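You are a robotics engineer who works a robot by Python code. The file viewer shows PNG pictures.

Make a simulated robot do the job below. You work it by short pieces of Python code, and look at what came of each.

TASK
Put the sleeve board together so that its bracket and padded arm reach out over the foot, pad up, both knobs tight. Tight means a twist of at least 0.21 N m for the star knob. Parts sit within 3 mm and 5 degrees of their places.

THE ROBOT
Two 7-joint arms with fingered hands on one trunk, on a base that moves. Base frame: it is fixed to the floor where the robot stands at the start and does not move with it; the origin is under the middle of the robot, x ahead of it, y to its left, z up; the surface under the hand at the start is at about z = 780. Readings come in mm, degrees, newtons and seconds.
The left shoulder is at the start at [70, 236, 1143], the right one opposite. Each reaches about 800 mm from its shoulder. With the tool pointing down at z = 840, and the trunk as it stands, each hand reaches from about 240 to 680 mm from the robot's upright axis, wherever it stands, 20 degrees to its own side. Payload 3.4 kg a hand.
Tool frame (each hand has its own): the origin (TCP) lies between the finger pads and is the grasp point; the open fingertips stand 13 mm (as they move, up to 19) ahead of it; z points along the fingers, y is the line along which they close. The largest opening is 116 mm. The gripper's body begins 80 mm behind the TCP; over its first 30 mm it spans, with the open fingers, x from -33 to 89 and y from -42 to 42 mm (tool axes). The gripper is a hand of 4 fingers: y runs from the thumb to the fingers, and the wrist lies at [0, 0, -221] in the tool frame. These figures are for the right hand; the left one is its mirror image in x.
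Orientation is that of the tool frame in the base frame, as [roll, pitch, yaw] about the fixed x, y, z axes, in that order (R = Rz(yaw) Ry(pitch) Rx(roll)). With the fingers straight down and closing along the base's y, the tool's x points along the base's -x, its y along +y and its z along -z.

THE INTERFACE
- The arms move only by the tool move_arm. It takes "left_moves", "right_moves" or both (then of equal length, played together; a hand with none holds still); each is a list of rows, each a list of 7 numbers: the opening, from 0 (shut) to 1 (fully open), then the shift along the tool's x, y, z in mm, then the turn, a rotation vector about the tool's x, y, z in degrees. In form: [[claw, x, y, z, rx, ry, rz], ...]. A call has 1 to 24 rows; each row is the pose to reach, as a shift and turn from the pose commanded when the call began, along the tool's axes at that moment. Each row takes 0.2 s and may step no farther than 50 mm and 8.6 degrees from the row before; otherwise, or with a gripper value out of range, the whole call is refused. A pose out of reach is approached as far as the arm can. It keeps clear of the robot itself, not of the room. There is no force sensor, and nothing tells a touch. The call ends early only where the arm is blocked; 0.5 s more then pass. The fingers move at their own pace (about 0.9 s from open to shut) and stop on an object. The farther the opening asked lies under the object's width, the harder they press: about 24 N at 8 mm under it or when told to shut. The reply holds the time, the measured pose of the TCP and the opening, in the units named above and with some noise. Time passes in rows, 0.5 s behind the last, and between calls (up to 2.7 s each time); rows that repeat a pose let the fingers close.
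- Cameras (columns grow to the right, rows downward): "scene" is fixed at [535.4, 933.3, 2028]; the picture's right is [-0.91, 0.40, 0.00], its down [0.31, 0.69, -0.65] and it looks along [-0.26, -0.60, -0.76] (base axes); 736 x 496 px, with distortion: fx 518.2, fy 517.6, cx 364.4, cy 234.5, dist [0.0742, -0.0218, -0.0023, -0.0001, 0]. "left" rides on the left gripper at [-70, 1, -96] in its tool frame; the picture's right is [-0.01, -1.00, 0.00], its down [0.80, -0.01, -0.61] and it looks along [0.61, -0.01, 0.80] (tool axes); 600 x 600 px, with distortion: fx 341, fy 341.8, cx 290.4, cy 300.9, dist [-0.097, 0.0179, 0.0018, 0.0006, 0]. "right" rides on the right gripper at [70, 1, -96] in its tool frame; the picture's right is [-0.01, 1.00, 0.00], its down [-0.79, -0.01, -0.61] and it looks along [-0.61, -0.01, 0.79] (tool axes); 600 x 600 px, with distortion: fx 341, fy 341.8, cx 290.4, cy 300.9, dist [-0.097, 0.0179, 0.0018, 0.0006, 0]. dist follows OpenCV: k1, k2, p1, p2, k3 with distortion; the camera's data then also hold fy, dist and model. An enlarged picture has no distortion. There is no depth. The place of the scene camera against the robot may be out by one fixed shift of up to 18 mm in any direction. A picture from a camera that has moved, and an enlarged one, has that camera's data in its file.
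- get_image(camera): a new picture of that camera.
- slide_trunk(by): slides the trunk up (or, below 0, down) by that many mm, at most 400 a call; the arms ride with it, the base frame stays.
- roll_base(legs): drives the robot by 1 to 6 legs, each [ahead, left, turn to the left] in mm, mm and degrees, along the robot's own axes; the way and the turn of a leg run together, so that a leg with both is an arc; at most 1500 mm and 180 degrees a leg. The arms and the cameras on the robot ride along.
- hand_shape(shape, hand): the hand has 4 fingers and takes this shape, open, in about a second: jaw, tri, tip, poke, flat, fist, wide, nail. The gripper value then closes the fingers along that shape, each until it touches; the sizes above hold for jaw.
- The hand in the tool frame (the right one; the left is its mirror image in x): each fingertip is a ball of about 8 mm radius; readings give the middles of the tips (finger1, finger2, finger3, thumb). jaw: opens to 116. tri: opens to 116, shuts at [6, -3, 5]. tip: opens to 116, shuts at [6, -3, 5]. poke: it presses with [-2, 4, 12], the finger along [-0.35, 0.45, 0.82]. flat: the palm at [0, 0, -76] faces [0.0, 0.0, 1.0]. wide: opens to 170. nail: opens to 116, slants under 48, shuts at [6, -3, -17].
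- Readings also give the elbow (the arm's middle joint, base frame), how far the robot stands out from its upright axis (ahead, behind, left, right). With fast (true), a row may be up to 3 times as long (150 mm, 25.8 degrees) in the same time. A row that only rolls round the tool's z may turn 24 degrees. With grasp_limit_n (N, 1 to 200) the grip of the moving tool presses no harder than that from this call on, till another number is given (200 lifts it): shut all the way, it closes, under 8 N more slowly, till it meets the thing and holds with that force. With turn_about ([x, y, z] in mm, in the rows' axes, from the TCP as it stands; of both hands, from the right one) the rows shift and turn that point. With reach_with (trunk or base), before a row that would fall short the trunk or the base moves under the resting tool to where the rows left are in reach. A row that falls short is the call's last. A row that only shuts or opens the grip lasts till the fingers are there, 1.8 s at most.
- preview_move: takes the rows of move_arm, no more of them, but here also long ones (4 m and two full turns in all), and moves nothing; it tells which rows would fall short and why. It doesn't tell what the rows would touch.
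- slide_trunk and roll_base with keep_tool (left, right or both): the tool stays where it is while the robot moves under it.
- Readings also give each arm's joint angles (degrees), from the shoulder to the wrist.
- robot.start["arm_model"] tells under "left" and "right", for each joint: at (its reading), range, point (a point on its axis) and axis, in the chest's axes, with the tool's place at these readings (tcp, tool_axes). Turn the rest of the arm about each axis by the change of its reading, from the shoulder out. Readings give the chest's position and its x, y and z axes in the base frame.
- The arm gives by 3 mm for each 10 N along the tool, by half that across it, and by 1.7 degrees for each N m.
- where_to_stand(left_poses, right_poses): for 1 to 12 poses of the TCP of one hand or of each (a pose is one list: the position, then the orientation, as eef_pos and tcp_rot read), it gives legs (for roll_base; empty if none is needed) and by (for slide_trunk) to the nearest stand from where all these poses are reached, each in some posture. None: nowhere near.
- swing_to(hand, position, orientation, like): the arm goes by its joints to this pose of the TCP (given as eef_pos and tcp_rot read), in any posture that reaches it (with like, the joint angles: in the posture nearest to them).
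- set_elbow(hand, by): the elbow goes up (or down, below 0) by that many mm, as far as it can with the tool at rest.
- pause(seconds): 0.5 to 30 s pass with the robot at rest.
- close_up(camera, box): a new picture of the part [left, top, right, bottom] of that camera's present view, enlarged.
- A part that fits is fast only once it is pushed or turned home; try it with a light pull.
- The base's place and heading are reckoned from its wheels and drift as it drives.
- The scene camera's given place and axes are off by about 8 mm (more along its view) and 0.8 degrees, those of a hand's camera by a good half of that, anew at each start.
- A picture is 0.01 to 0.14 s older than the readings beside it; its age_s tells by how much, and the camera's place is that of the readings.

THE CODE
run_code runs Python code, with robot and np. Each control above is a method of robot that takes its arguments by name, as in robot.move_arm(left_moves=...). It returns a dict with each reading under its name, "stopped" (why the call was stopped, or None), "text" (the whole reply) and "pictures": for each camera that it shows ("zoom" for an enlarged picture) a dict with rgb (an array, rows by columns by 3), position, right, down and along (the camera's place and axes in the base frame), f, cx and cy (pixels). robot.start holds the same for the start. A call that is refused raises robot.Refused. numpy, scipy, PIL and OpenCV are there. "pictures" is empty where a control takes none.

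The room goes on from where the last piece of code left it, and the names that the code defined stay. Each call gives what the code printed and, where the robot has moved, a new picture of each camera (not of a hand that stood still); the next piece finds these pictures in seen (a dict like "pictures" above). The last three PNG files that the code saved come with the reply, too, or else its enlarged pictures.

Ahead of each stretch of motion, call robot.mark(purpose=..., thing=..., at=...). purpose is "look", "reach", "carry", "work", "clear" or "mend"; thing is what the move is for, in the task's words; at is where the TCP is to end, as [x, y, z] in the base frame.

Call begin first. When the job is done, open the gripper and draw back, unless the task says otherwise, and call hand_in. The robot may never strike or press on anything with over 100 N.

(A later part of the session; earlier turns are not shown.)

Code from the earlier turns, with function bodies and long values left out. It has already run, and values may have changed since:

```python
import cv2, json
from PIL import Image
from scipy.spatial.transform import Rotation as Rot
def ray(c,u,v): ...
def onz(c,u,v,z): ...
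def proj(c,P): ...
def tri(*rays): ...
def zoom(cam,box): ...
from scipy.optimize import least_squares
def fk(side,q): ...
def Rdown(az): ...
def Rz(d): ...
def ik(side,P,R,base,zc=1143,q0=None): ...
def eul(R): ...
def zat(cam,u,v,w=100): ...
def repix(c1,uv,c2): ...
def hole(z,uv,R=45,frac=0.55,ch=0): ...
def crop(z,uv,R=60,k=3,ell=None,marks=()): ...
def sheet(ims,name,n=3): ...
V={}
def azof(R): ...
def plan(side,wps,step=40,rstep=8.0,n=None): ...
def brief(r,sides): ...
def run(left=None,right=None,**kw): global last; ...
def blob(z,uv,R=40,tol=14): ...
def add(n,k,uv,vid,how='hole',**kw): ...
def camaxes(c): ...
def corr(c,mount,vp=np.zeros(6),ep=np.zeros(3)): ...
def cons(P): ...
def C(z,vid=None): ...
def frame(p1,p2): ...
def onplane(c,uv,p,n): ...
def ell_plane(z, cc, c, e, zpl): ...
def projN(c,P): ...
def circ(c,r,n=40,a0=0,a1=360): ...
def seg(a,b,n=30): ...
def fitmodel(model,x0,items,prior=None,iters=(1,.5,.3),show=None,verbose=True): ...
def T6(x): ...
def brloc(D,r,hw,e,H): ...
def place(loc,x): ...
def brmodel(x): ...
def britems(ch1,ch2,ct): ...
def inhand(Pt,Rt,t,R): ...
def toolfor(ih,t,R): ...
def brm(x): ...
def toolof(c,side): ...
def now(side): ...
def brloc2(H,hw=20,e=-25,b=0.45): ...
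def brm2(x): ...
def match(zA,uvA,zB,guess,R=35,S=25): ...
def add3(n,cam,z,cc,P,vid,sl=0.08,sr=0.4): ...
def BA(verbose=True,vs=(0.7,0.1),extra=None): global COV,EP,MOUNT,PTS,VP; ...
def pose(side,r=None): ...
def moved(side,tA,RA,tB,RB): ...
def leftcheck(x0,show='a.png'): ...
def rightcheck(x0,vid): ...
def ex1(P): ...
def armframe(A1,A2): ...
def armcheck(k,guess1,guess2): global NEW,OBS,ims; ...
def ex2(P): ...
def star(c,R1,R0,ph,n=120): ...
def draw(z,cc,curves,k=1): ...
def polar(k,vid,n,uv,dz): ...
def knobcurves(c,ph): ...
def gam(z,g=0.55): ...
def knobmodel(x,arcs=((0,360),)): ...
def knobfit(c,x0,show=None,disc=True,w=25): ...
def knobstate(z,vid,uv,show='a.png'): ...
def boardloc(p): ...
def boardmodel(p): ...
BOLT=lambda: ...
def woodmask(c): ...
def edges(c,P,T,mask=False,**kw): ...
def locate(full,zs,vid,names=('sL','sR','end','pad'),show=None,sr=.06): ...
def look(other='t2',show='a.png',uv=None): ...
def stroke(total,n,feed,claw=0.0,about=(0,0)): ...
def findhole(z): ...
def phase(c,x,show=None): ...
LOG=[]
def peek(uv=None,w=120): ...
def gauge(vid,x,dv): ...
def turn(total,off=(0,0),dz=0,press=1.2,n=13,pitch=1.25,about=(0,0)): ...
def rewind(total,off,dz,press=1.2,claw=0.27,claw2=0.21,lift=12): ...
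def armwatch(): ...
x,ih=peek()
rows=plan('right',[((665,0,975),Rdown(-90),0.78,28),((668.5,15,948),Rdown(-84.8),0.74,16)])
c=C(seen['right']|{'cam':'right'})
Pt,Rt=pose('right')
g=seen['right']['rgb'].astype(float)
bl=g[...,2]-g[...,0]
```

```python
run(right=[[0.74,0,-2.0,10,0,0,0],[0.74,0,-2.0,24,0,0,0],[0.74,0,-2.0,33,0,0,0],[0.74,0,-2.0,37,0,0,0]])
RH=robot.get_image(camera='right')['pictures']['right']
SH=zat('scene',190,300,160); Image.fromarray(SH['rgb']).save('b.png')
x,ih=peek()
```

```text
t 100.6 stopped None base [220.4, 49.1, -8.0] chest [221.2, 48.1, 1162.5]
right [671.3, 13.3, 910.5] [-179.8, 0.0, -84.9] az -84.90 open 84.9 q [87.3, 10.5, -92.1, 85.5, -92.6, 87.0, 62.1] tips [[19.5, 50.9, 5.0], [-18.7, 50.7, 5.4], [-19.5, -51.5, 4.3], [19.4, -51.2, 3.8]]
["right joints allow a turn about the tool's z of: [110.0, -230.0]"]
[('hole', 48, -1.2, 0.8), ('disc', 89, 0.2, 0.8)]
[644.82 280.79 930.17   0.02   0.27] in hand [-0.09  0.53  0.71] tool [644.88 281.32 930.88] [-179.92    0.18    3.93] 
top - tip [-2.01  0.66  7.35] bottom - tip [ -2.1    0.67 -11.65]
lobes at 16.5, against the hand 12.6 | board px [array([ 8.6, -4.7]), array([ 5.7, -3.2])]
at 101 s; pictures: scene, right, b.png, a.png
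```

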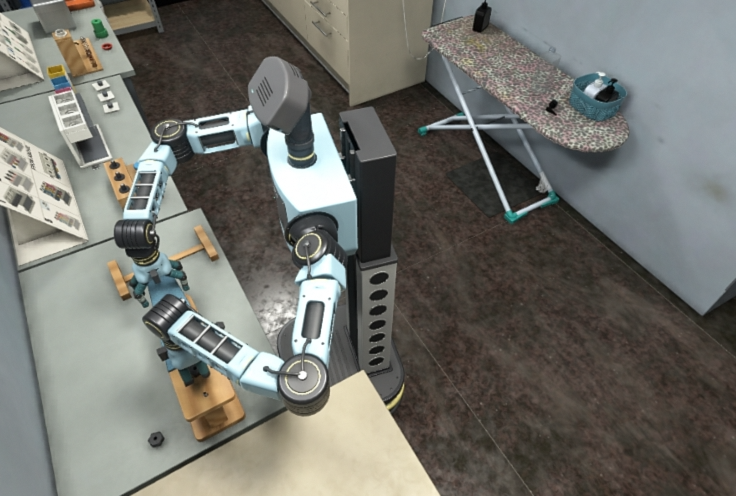

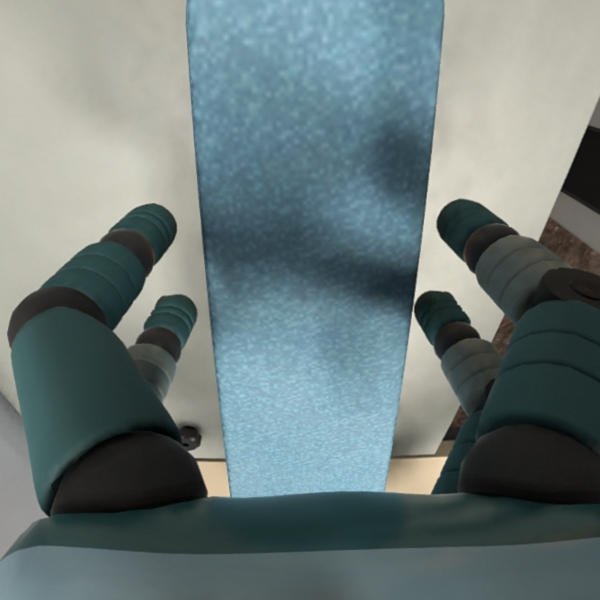

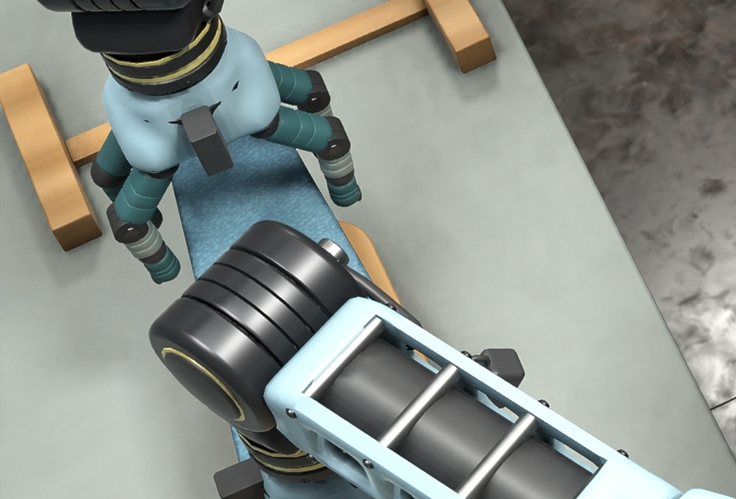

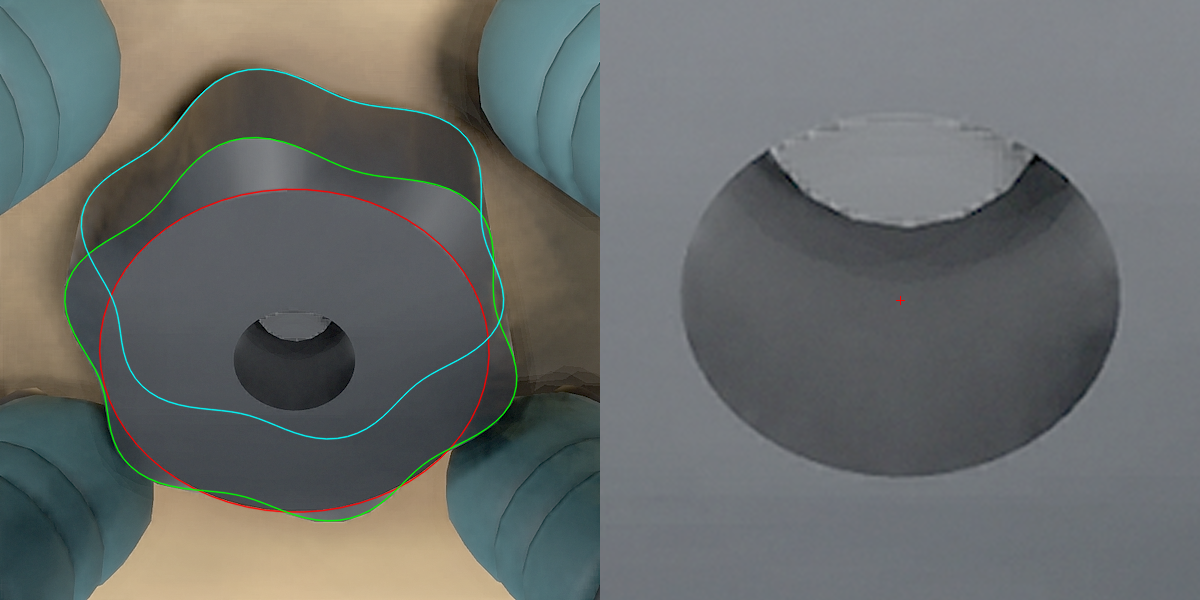

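```python
robot.mark(purpose="work", thing="star knob", at=[645,280,928])
rl=turn(180,off=(0.2,0.3),dz=0,press=1.0,n=9)
rr=[[c_,0,0,0,0,0,0] for c_ in (0.70,)]+[[0.665,0,0,0,0,0,0]]*(len(rl)-1)
run(left=rl,right=rr)
x,ih=peek()
```

```text
t 104.3 stopped None base [220.4, 49.2, -7.9] chest [220.7, 49.5, 1165.9]
left [643.8, 281.9, 928.9] [179.9, -0.1, -176.4] az -176.40 open 7.9 q [62.5, 74.5, -63.1, 124.0, -95.7, 94.4, -31.0] tips [[-19.2, 7.4, 3.9], [19.3, 8.0, 2.2], [18.9, -11.1, 4.3], [-20.4, -5.5, 0.3]]
right [671.5, 13.7, 910.5] [-179.8, 0.0, -84.9] az -84.90 open 78.2 q [87.1, 10.6, -92.3, 85.5, -92.9, 86.6, 62.1] tips [[18.6, 46.9, 5.1], [-18.9, 46.7, 4.5], [-18.7, -47.1, 3.6], [19.1, -46.4, 5.0]]
["left joints allow a turn about the tool's z of: [140.0, -200.0]", "right joints allow a turn about the tool's z of: [110.0, -230.0]"]
[('hole', 48, -1.3, 0.2), ('disc', 87, 0.2, 0.5)]
[644.89 280.44 929.47   0.17   0.08] in hand [-0.41 -1.3  -0.87] tool [644.4  281.71 928.61] [ 179.93   -0.17 -176.25] 
top - tip [-1.93  0.31  6.65] bottom - tip [ -1.96   0.37 -12.35]
lobes at 17.0, against the hand 13.2 | board px [array([ 6.3, -4.2]), array([ 5.7, -3.3])]
at 104 s; pictures: scene, right, left, a.png
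```

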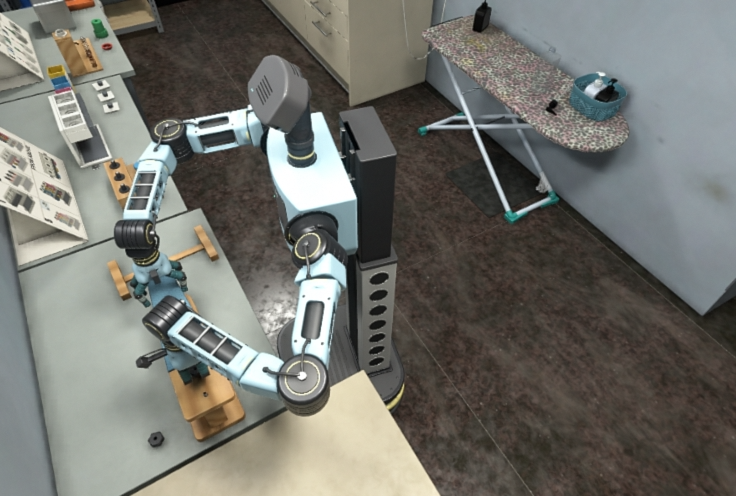

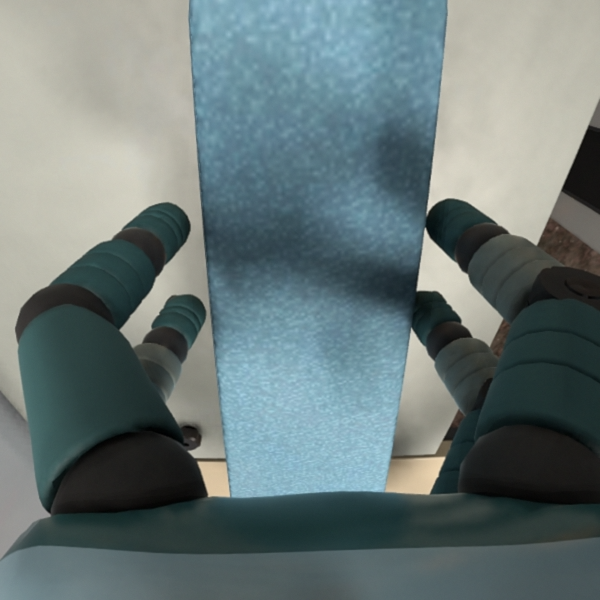

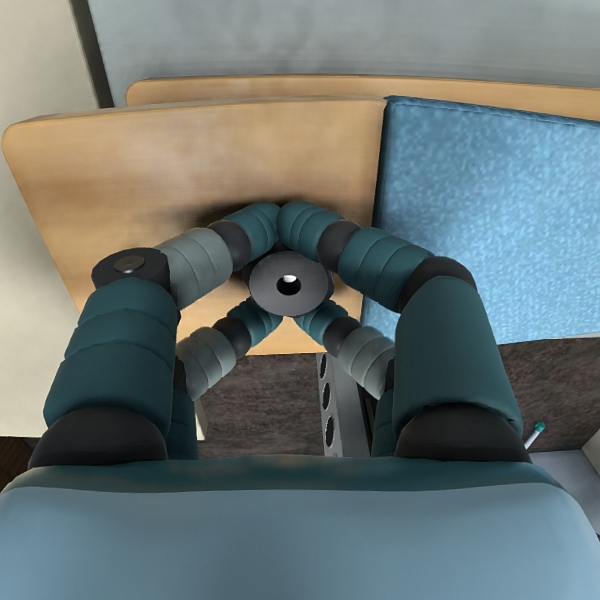

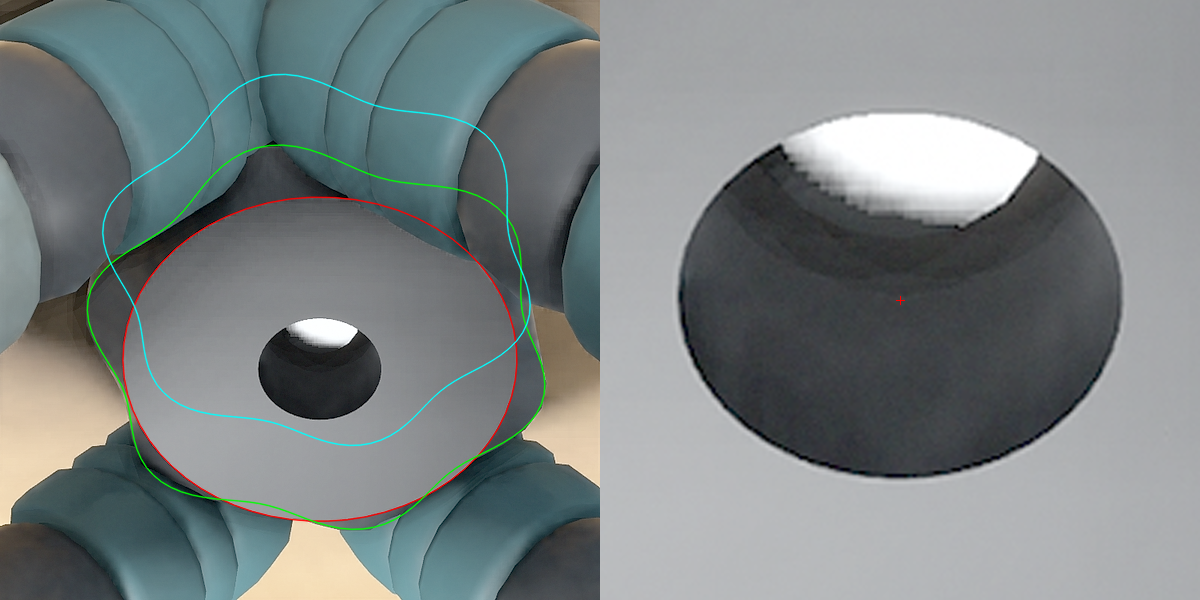

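```python
print('depth',gauge(LOG[-1][0],x,-20.7))
run(left=stroke(44,4,0.15))
x,ih=peek()
```

```text
depth 6.515654270806749
t 105.6 stopped None base [220.4, 49.1, -8.0] chest [221.9, 46.7, 1166.2]
left [644.9, 281.5, 929.9] [179.8, -0.3, 139.9] az 139.90 open 7.6 q [62.2, 74.3, -62.7, 124.1, -96.1, 94.7, -74.4] tips [[-19.2, 7.4, 3.9], [19.3, 8.0, 2.2], [18.9, -11.1, 4.3], [-20.4, -5.5, 0.3]]
["left joints allow a turn about the tool's z of: [90.0, -240.0]"]
[('hole', 48, -1.2, 0.5), ('disc', 87, 0.2, 0.7)]
[644.65 280.1  929.83   0.11  -0.02] in hand [-0.46 -1.34 -0.89] tool [645.16 281.42 928.95] [179.8   -0.29 139.9 ] 
top - tip [-2.18 -0.03  7.01] bottom - tip [ -2.17   0.01 -11.99]
lobes at 33.0, against the hand 13.1 | board px [array([ 6.3, -2.4]), array([ 5.8, -3.3])]
at 106 s; pictures: scene, left, a.png
```

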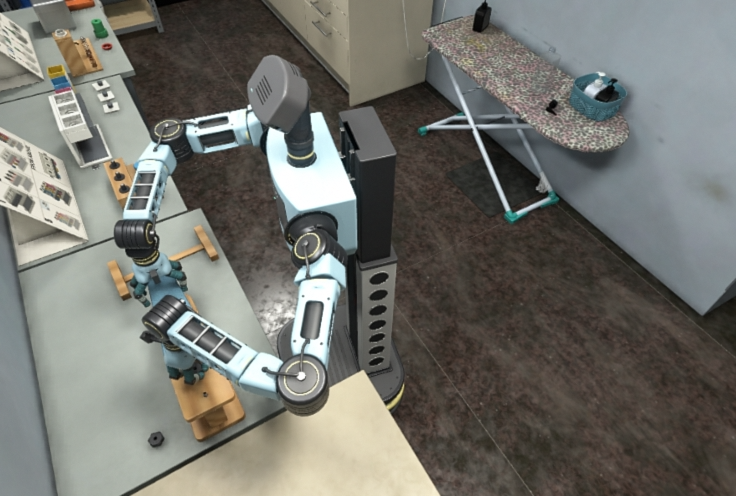

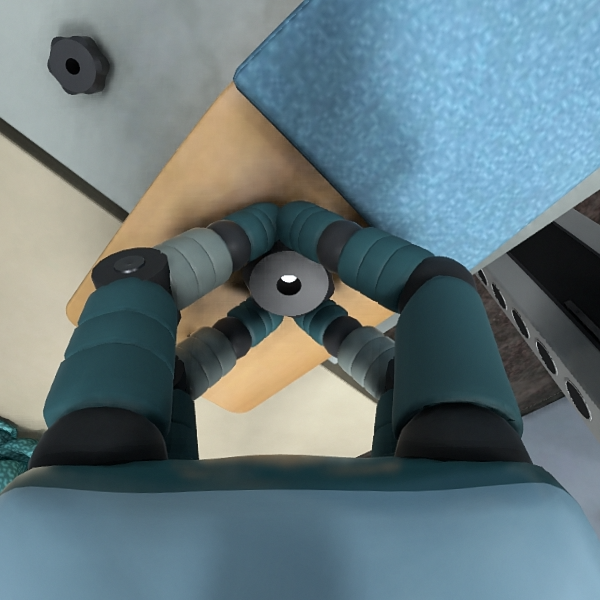

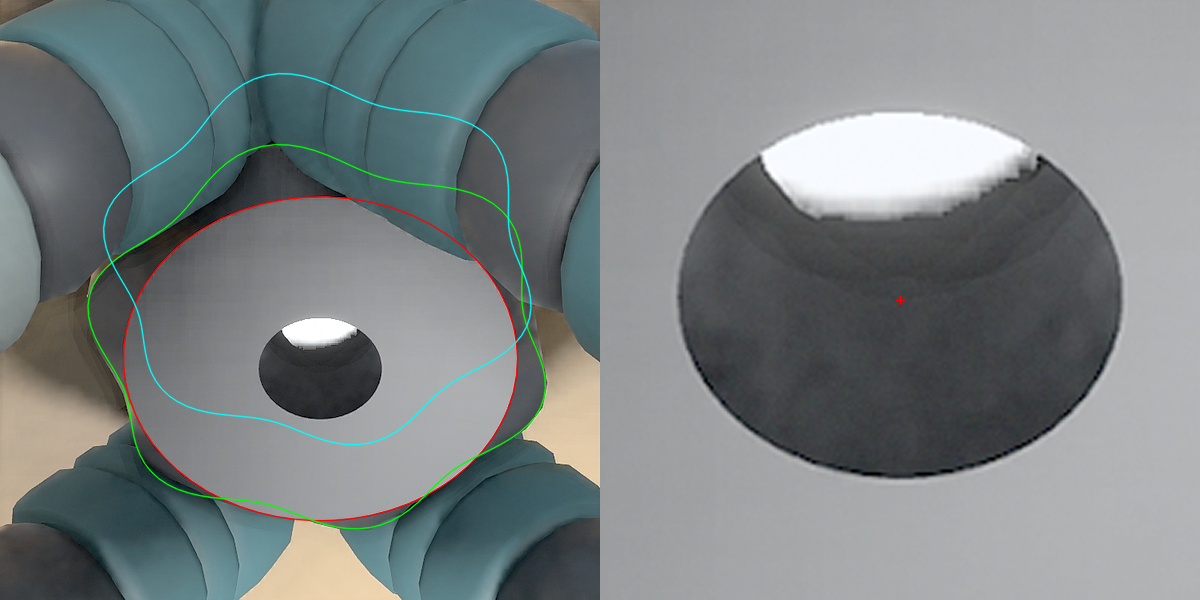

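```python
run(left=stroke(48,4,0.1))
x,ih=peek()
```

```text
t 106.9 stopped None base [220.4, 49.1, -8.0] chest [221.3, 47.4, 1162.1]
left [645.2, 280.4, 929.2] [179.9, -0.2, 92.1] az 92.10 open 7.5 q [67.7, 75.1, -67.9, 124.4, -94.8, 93.5, -122.1] tips [[-19.2, 7.4, 3.9], [19.3, 8.0, 2.2], [18.9, -11.1, 4.3], [-20.4, -5.5, 0.3]]
["left joints allow a turn about the tool's z of: [50.0, -290.0]"]
[('hole', 48, -1.0, 0.7), ('disc', 86, 0.3, 1.2)]
[646.04 280.13 928.86   0.26  -0.16] in hand [-0.47 -1.38 -0.85] tool [647.41 280.65 928.02] [179.84  -0.18  92.  ] 
top - tip [-0.79  0.01  6.04] bottom - tip [ -0.74   0.09 -12.96]
lobes at 45.5, against the hand 13.5 | board px [array([ 6.7, -0.6]), array([ 5.8, -3.3])]
at 107 s; pictures: scene, left, a.png
```

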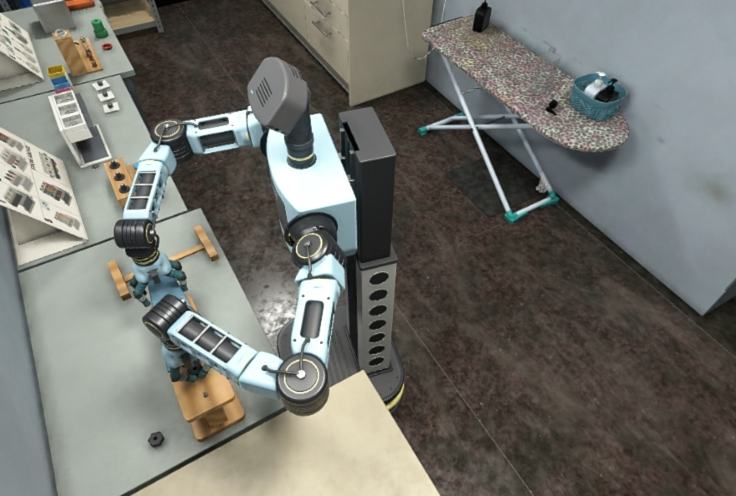

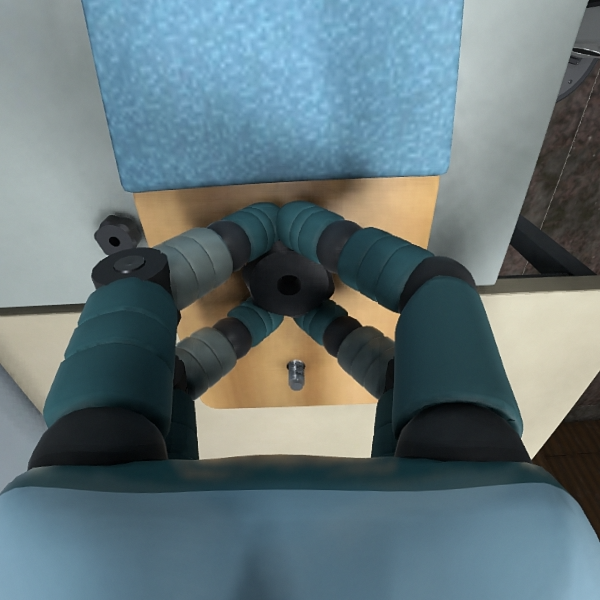

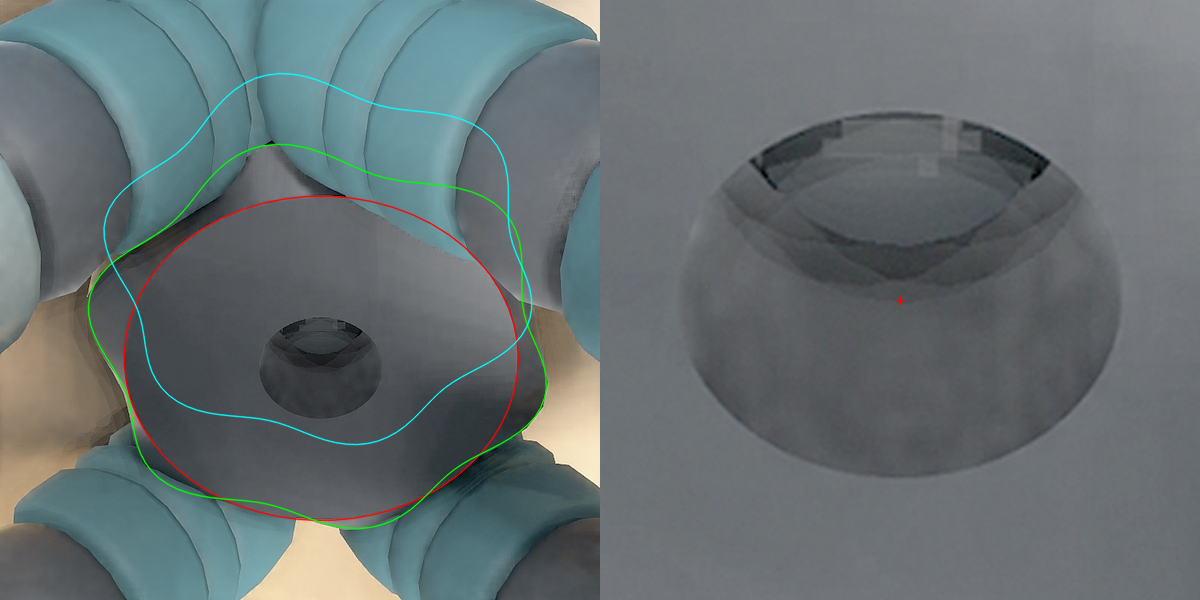

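```python
print('depth',gauge(LOG[-1][0],x,-18))
run(left=rewind(272,(0,-0.5),-2.4,press=2.4))
x,ih=peek()
V['r36']=robot.get_image(camera='right')['pictures']['right']; print(match(RH,(200,200),V['r36'],(200,200),R=14,S=12),match(RH,(190,438),V['r36'],(190,438),R=10,S=12))
```

```text
depth 6.220097176488252
t 111.2 stopped None base [220.4, 49.1, -8.0] chest [221.3, 47.9, 1162.0]
left [643.2, 280.5, 933.6] [180.0, 0.2, 3.9] az 3.90 open 23.9 q [63.8, 74.8, -63.4, 124.3, -94.8, 94.7, 149.5] tips [[-19.2, 19.1, 5.2], [19.5, 20.0, 4.8], [19.2, -19.4, 5.2], [-19.1, -19.4, 4.8]]
["left joints allow a turn about the tool's z of: [320.0, -20.0]"]
[('hole', 48, -1.1, 1.0), ('disc', 89, 0.1, 0.7)]
[644.48 281.01 929.85  -0.04   0.15] in hand [-0.48  0.36  2.73] tool [644.93 281.41 932.58] [179.92   0.1    4.04] 
top - tip [-2.35  0.89  7.02] bottom - tip [ -2.4    0.88 -11.98]
lobes at 46.5, against the hand 42.5 | board px [array([ 6.8, -0.6]), array([ 5.8, -3.3])]
(array([200.6, 192.6]), 0.993897020816803) (array([190.3, 437.9]), 0.9792810678482056)
at 111 s; pictures: scene, left, a.png
```

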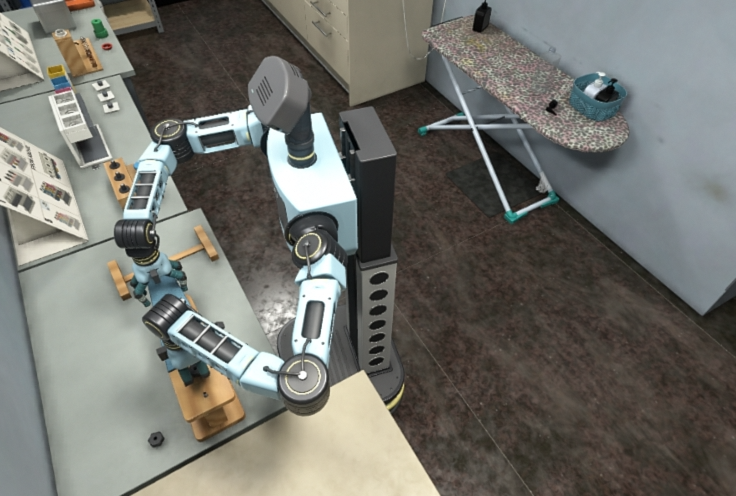

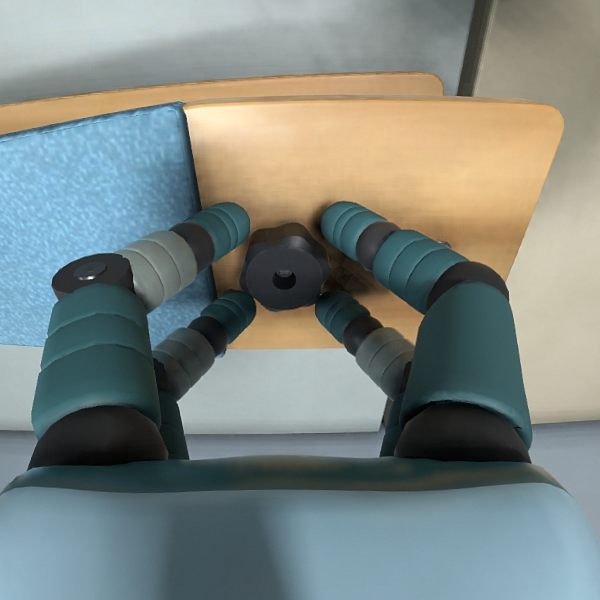

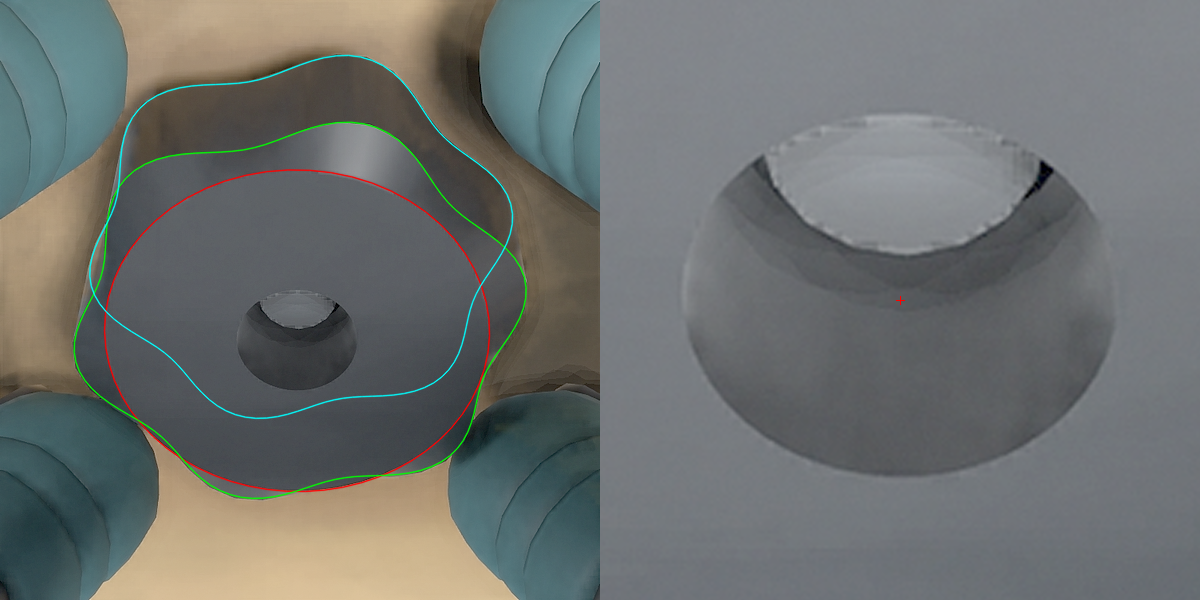

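```python
print('depth',gauge(LOG[-1][0],x,-15))
run(left=turn(90,off=(0,0.2),dz=0.4,press=0.6,n=6))
x,ih=peek()
```

```text
depth 6.179592700951844
t 114.0 stopped None base [220.4, 49.1, -7.9] chest [219.8, 47.3, 1166.8]
left [642.7, 280.2, 929.7] [179.7, 0.2, -86.0] az -86.00 open 7.2 q [63.3, 74.5, -64.0, 124.1, -95.7, 94.2, 59.6] tips [[-18.8, 8.9, 4.5], [18.0, 8.5, 3.3], [19.0, -10.7, 3.3], [-20.7, -6.7, 2.3]]
["left joints allow a turn about the tool's z of: [230.0, -110.0]"]
[('hole', 48, -1.3, 0.3), ('disc', 85, 0.2, 0.7)]
[645.36 280.88 928.24   0.01   0.05] in hand [-0.67 -0.36  0.88] tool [645.05 280.19 929.11] [179.88   0.23 -86.02] 
top - tip [-1.47  0.76  5.41] bottom - tip [ -1.49   0.76 -13.59]
lobes at 23.0, against the hand 49.0 | board px [array([6.8, 2.7]), array([ 5.8, -3.3])]
at 114 s; pictures: scene, left, a.png
```

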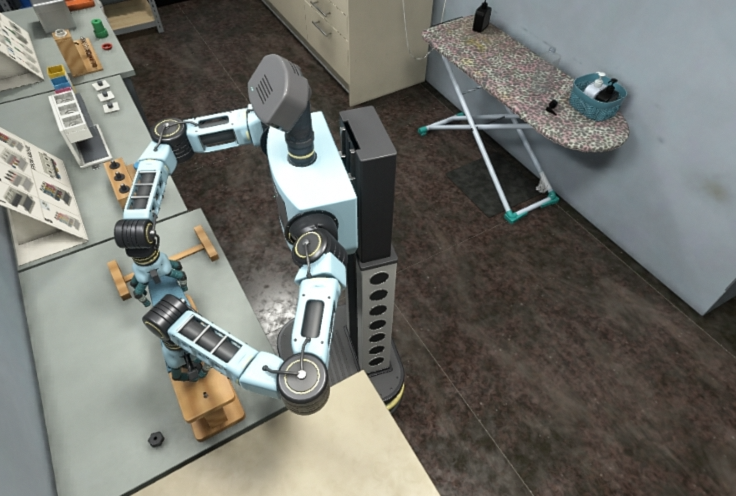

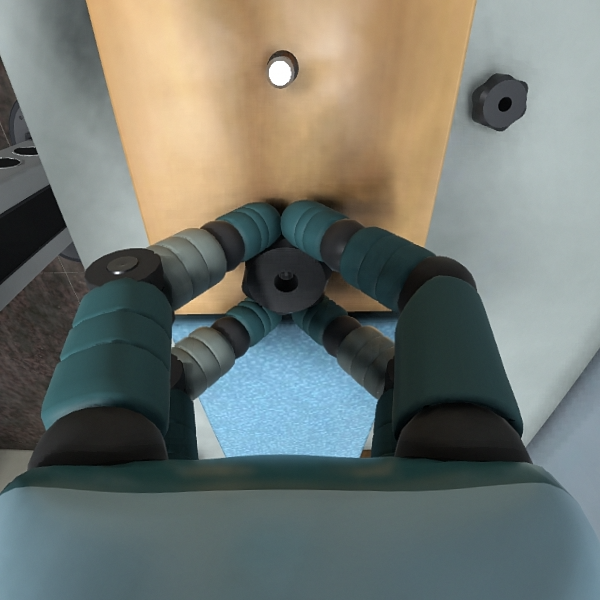

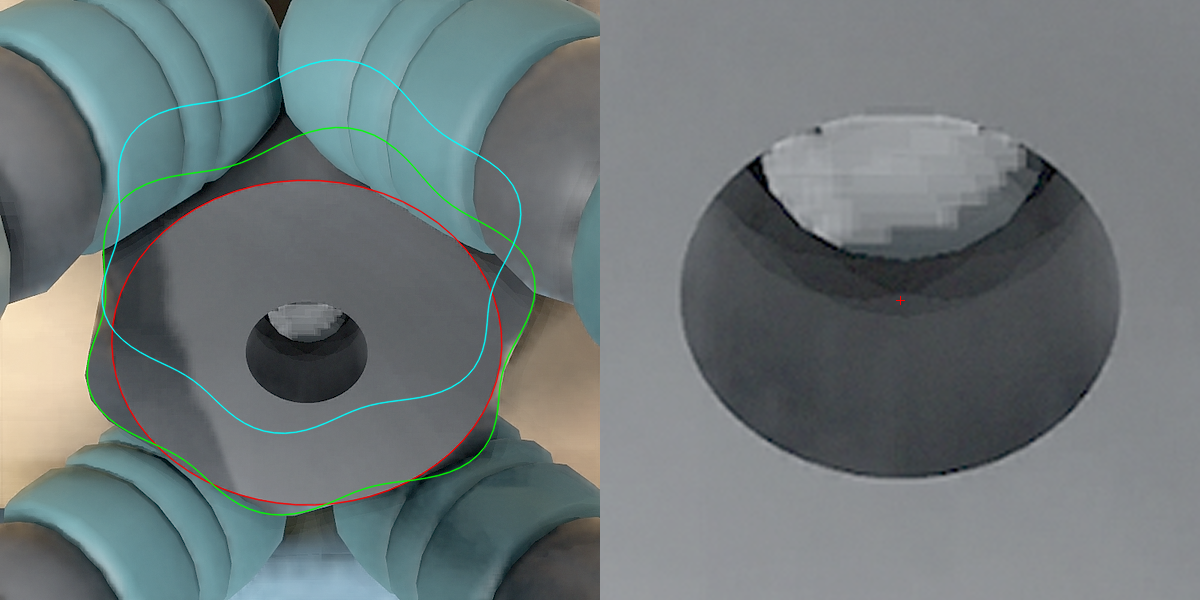

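```python
print('depth',gauge(LOG[-1][0],x,-13.3))
zb=zat('left',282,68); Image.fromarray(zb['rgb']).save('b.png'); Image.fromarray(V['s'+LOG[-1][0]]['rgb']).save('c.png')
run(left=stroke(60,5,0.1))
x,ih=peek()
```

```text
depth 5.908352597819885
t 115.6 stopped None base [220.3, 49.2, -7.9] chest [220.7, 49.5, 1167.7]
left [643.1, 281.7, 930.5] [179.8, -0.4, -145.4] az -145.40 open 5.2 q [62.6, 74.6, -63.2, 123.9, -95.5, 94.3, -0.1] tips [[-18.9, 6.9, 5.3], [19.2, 5.5, 2.2], [19.2, -11.2, 3.8], [-20.5, 2.5, -1.6]]
["left joints allow a turn about the tool's z of: [170.0, -170.0]"]
[('hole', 46, -1.2, 1.0), ('disc', 66, 0.3, 0.9)]
[644.86 281.07 928.86   0.29   0.54] in hand [-1.08 -2.32  0.38] tool [642.66 282.36 929.25] [ 179.82   -0.29 -145.45] 
top - tip [-1.97  0.94  6.03] bottom - tip [ -2.15   1.04 -12.97]
lobes at 22.0, against the hand 47.4 | board px [array([6.3, 3.4]), array([ 5.7, -3.4])]
at 116 s; pictures: scene, left, b.png, c.png, a.png
```

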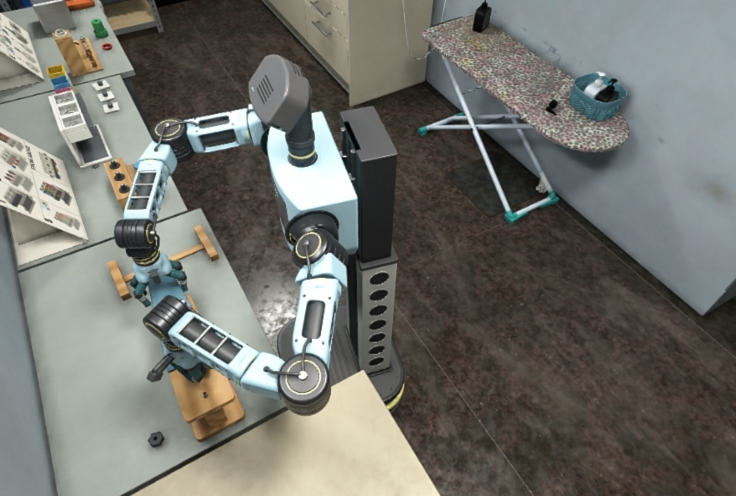

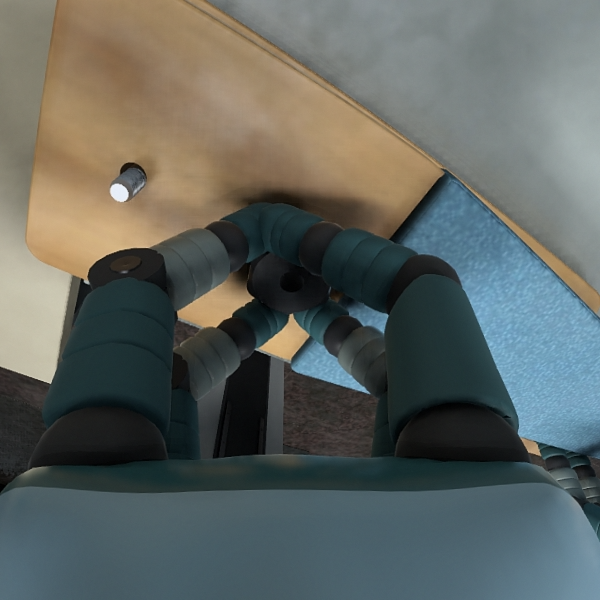

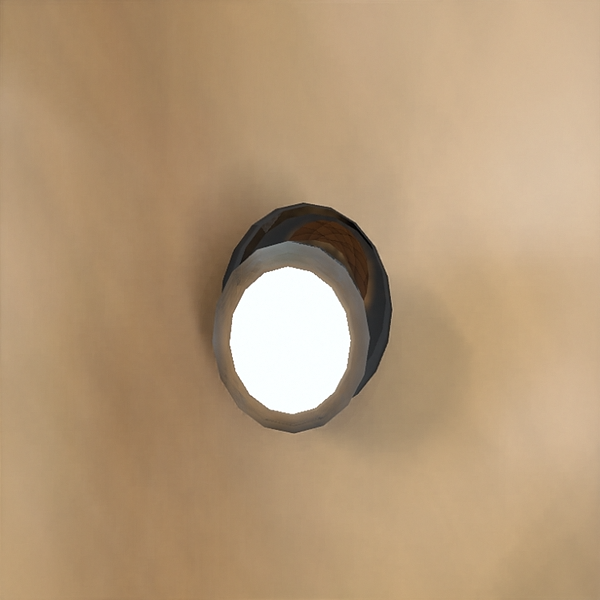

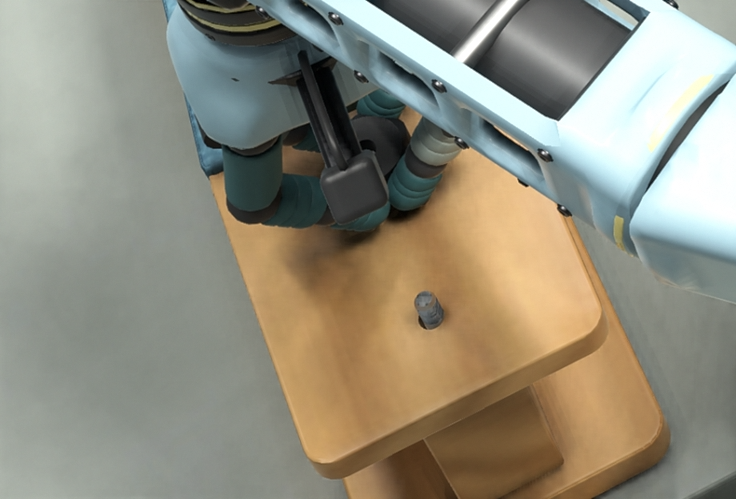

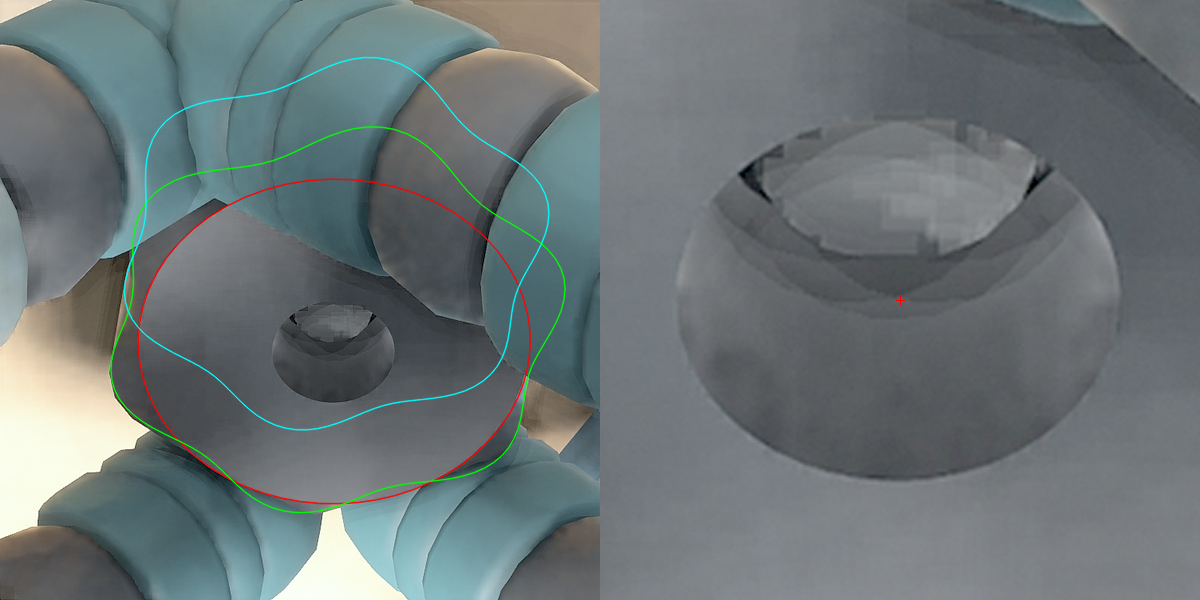

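```python
def shots(pts,cam='left',w=100):
    return [zat(cam,*p,w) for p in pts]
def delta(A,B,depthz,R=60,S=60):
    """camera motion between two sets of zooms; depthz: heights of the features"""
    rows=[]
    for za,zb,z in zip(A,B,depthz):
        g=za['rgb'].astype(np.float32).mean(2); 
        cs=cv2.goodFeaturesToTrack(cv2.GaussianBlur(g,(0,0),3),2,0.2,120,mask=np.pad(np.ones((340,340),np.uint8),130),blockSize=25)
        if cs is None: continue
        for p in cs[:,0]:
            m,q=match(za,p,zb,p,R=R,S=S)
            if q>0.85: rows.append((za,p,m,onz(C(za),*p,z)))
    pos=toolof(A[0],'left')[0]
    def res(v):
        Rm=Rot.from_rotvec(np.radians(v[3:])).as_matrix()
        return np.concatenate([proj(C(za),(P-pos-v[:3])@Rm+pos)-m for za,p,m,P in rows]+[v[:3]/10,v[3:]/2])
    s=least_squares(res,np.zeros(6),loss='soft_l1'); sd=np.sqrt(np.diag(np.linalg.inv(s.jac.T@s.jac)))
    with np.printoptions(precision=2): print('n',len(rows),'move',s.x[:3],'turn',s.x[3:],'+-',sd[3:],'rms',round(float(np.std(s.fun[:-6])),2))
    return s.x
PT=[(125,185),(445,178),(45,255),(500,265),(555,465),(265,390),(545,330)]; ZT=[920,912,909,917,917,100,917]
PT=[(125,185),(445,178),(45,255),(500,240),(560,330),(40,340)]; ZT=[920,912,909,917,917,777]
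A=shots(PT); 
run(left=[[0.06,0,0,-0.8,0,0,0],[0.14,0,0,-0.8,0,0,0]])
Bz=shots(PT); sheet([cv2.resize(z['rgb'],(300,300)) for z in A+Bz],'b.png',6)
delta(A,Bz,ZT)
x,ih=peek()
```

```text
t 117.3 stopped None base [220.4, 49.2, -7.9] chest [219.8, 49.8, 1168.4]
left [641.6, 285.2, 934.3] [179.8, 0.1, -145.5] az -145.50 open 16.4 q [63.0, 74.8, -62.9, 124.1, -95.4, 94.9, -0.2] tips [[-18.8, 15.0, 4.4], [18.9, 15.6, 5.1], [18.7, -24.9, 7.1], [-18.6, -10.5, 2.9]]
["left joints allow a turn about the tool's z of: [170.0, -170.0]"]
numpy/_core/_methods.py:222: RuntimeWarning: Degrees of freedom <= 0 for slice
  ret = _var(a, axis=axis, dtype=dtype, out=out, ddof=ddof,
numpy/_core/_methods.py:180: RuntimeWarning: invalid value encountered in divide
  arrmean = um.true_divide(arrmean, div, out=arrmean,
numpy/_core/_methods.py:214: RuntimeWarning: invalid value encountered in scalar divide
  ret = ret.dtype.type(ret / rcount)
n 0 move [0. 0. 0.] turn [0. 0. 0.] +- [2. 2. 2.] rms nan
[('hole', 21, 0.1, 1.1), ('disc', 30, 0.0, 1.4)]
[661.1  295.87 962.5    2.24   3.59] in hand [-20.1   -2.35 -27.85] tool [643.25 286.49 934.6 ] [ 179.84    0.16 -145.36] 
top - tip [14.27 15.75 39.68] bottom - tip [13.09 16.49 20.73]
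lobes at 53.0, against the hand 18.4 | board px [array([-11.8,  -5.9]), array([-10.2, -10.3])]
at 117 s; pictures: scene, left, b.png, a.png
```

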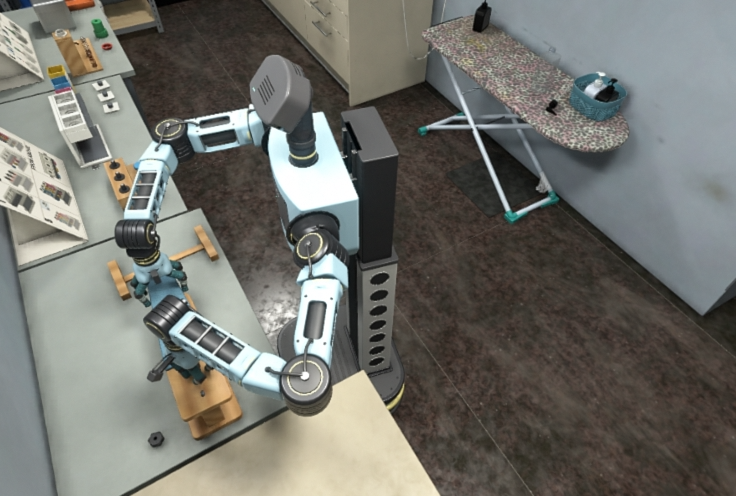

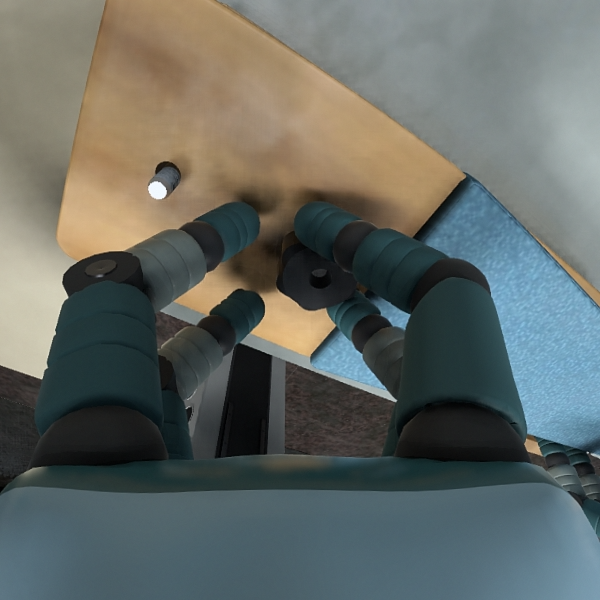

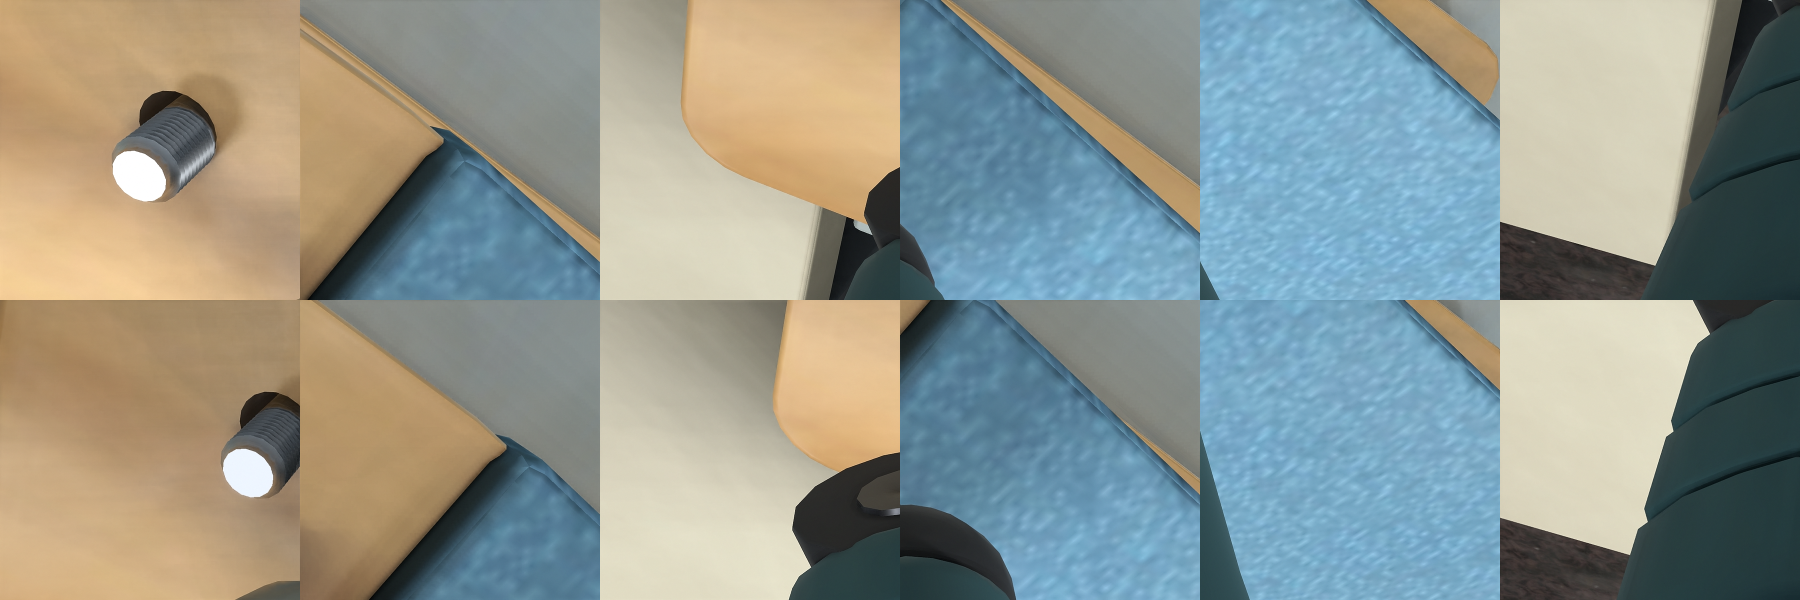

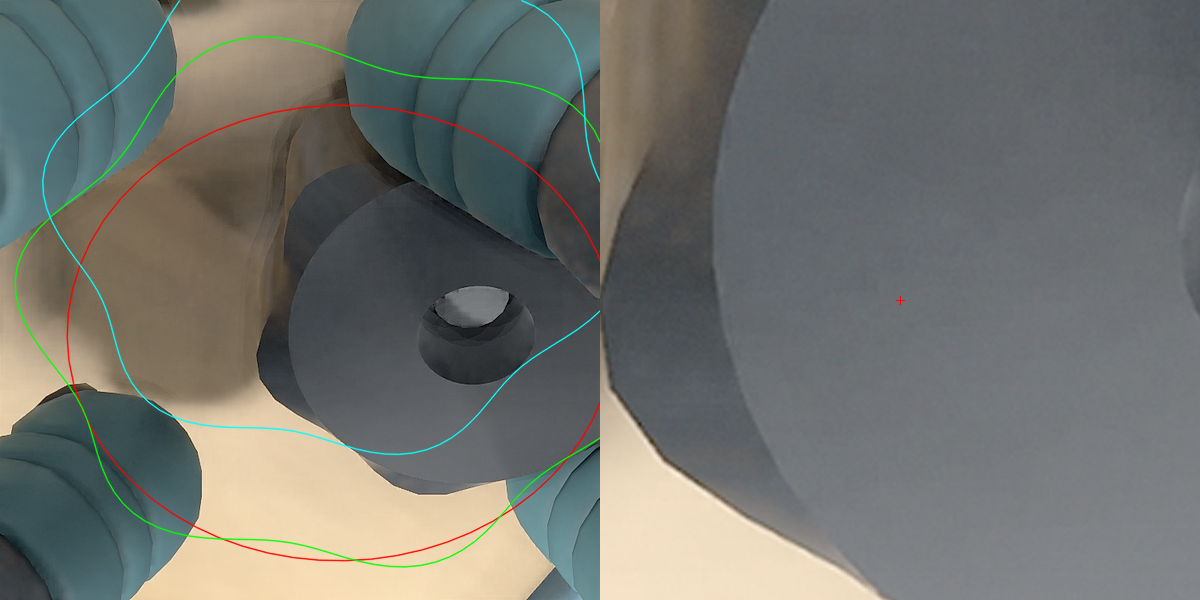

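```python
robot.mark(purpose="mend", thing="star knob", at=[644,281,950])
run(left=[[0.14,0,0,-4,0,0,0],[0.14,0,0,-10,0,0,0],[0.2,0,0,-18,0,0,0]])
s=zat('scene',195,385,123); Image.fromarray(s['rgb']).save('b.png')
print([match(V['s20'],p,s,p,R=25)[0]-p for p in ((318,468),(655,440))])
Rn=robot.get_image(camera='right')['pictures']['right']; Image.fromarray(Rn['rgb']).save('c.png')
```

```text
t 119.4 stopped None base [220.3, 49.1, -8.0] chest [220.2, 47.2, 1166.1]
left [642.9, 280.1, 949.1] [179.8, -0.2, -146.1] az -146.10 open 23.2 q [64.4, 74.3, -61.6, 124.1, -93.4, 96.9, -0.3] tips [[-18.8, 18.9, 4.4], [18.6, 19.6, 4.6], [19.0, -18.8, 4.3], [-20.0, -18.8, 4.3]]
["left joints allow a turn about the tool's z of: [170.0, -170.0]"]
[array([-25.3, -11.2]), array([-23.4,  -2.3])]
at 119 s; pictures: scene, left, b.png, c.png
```

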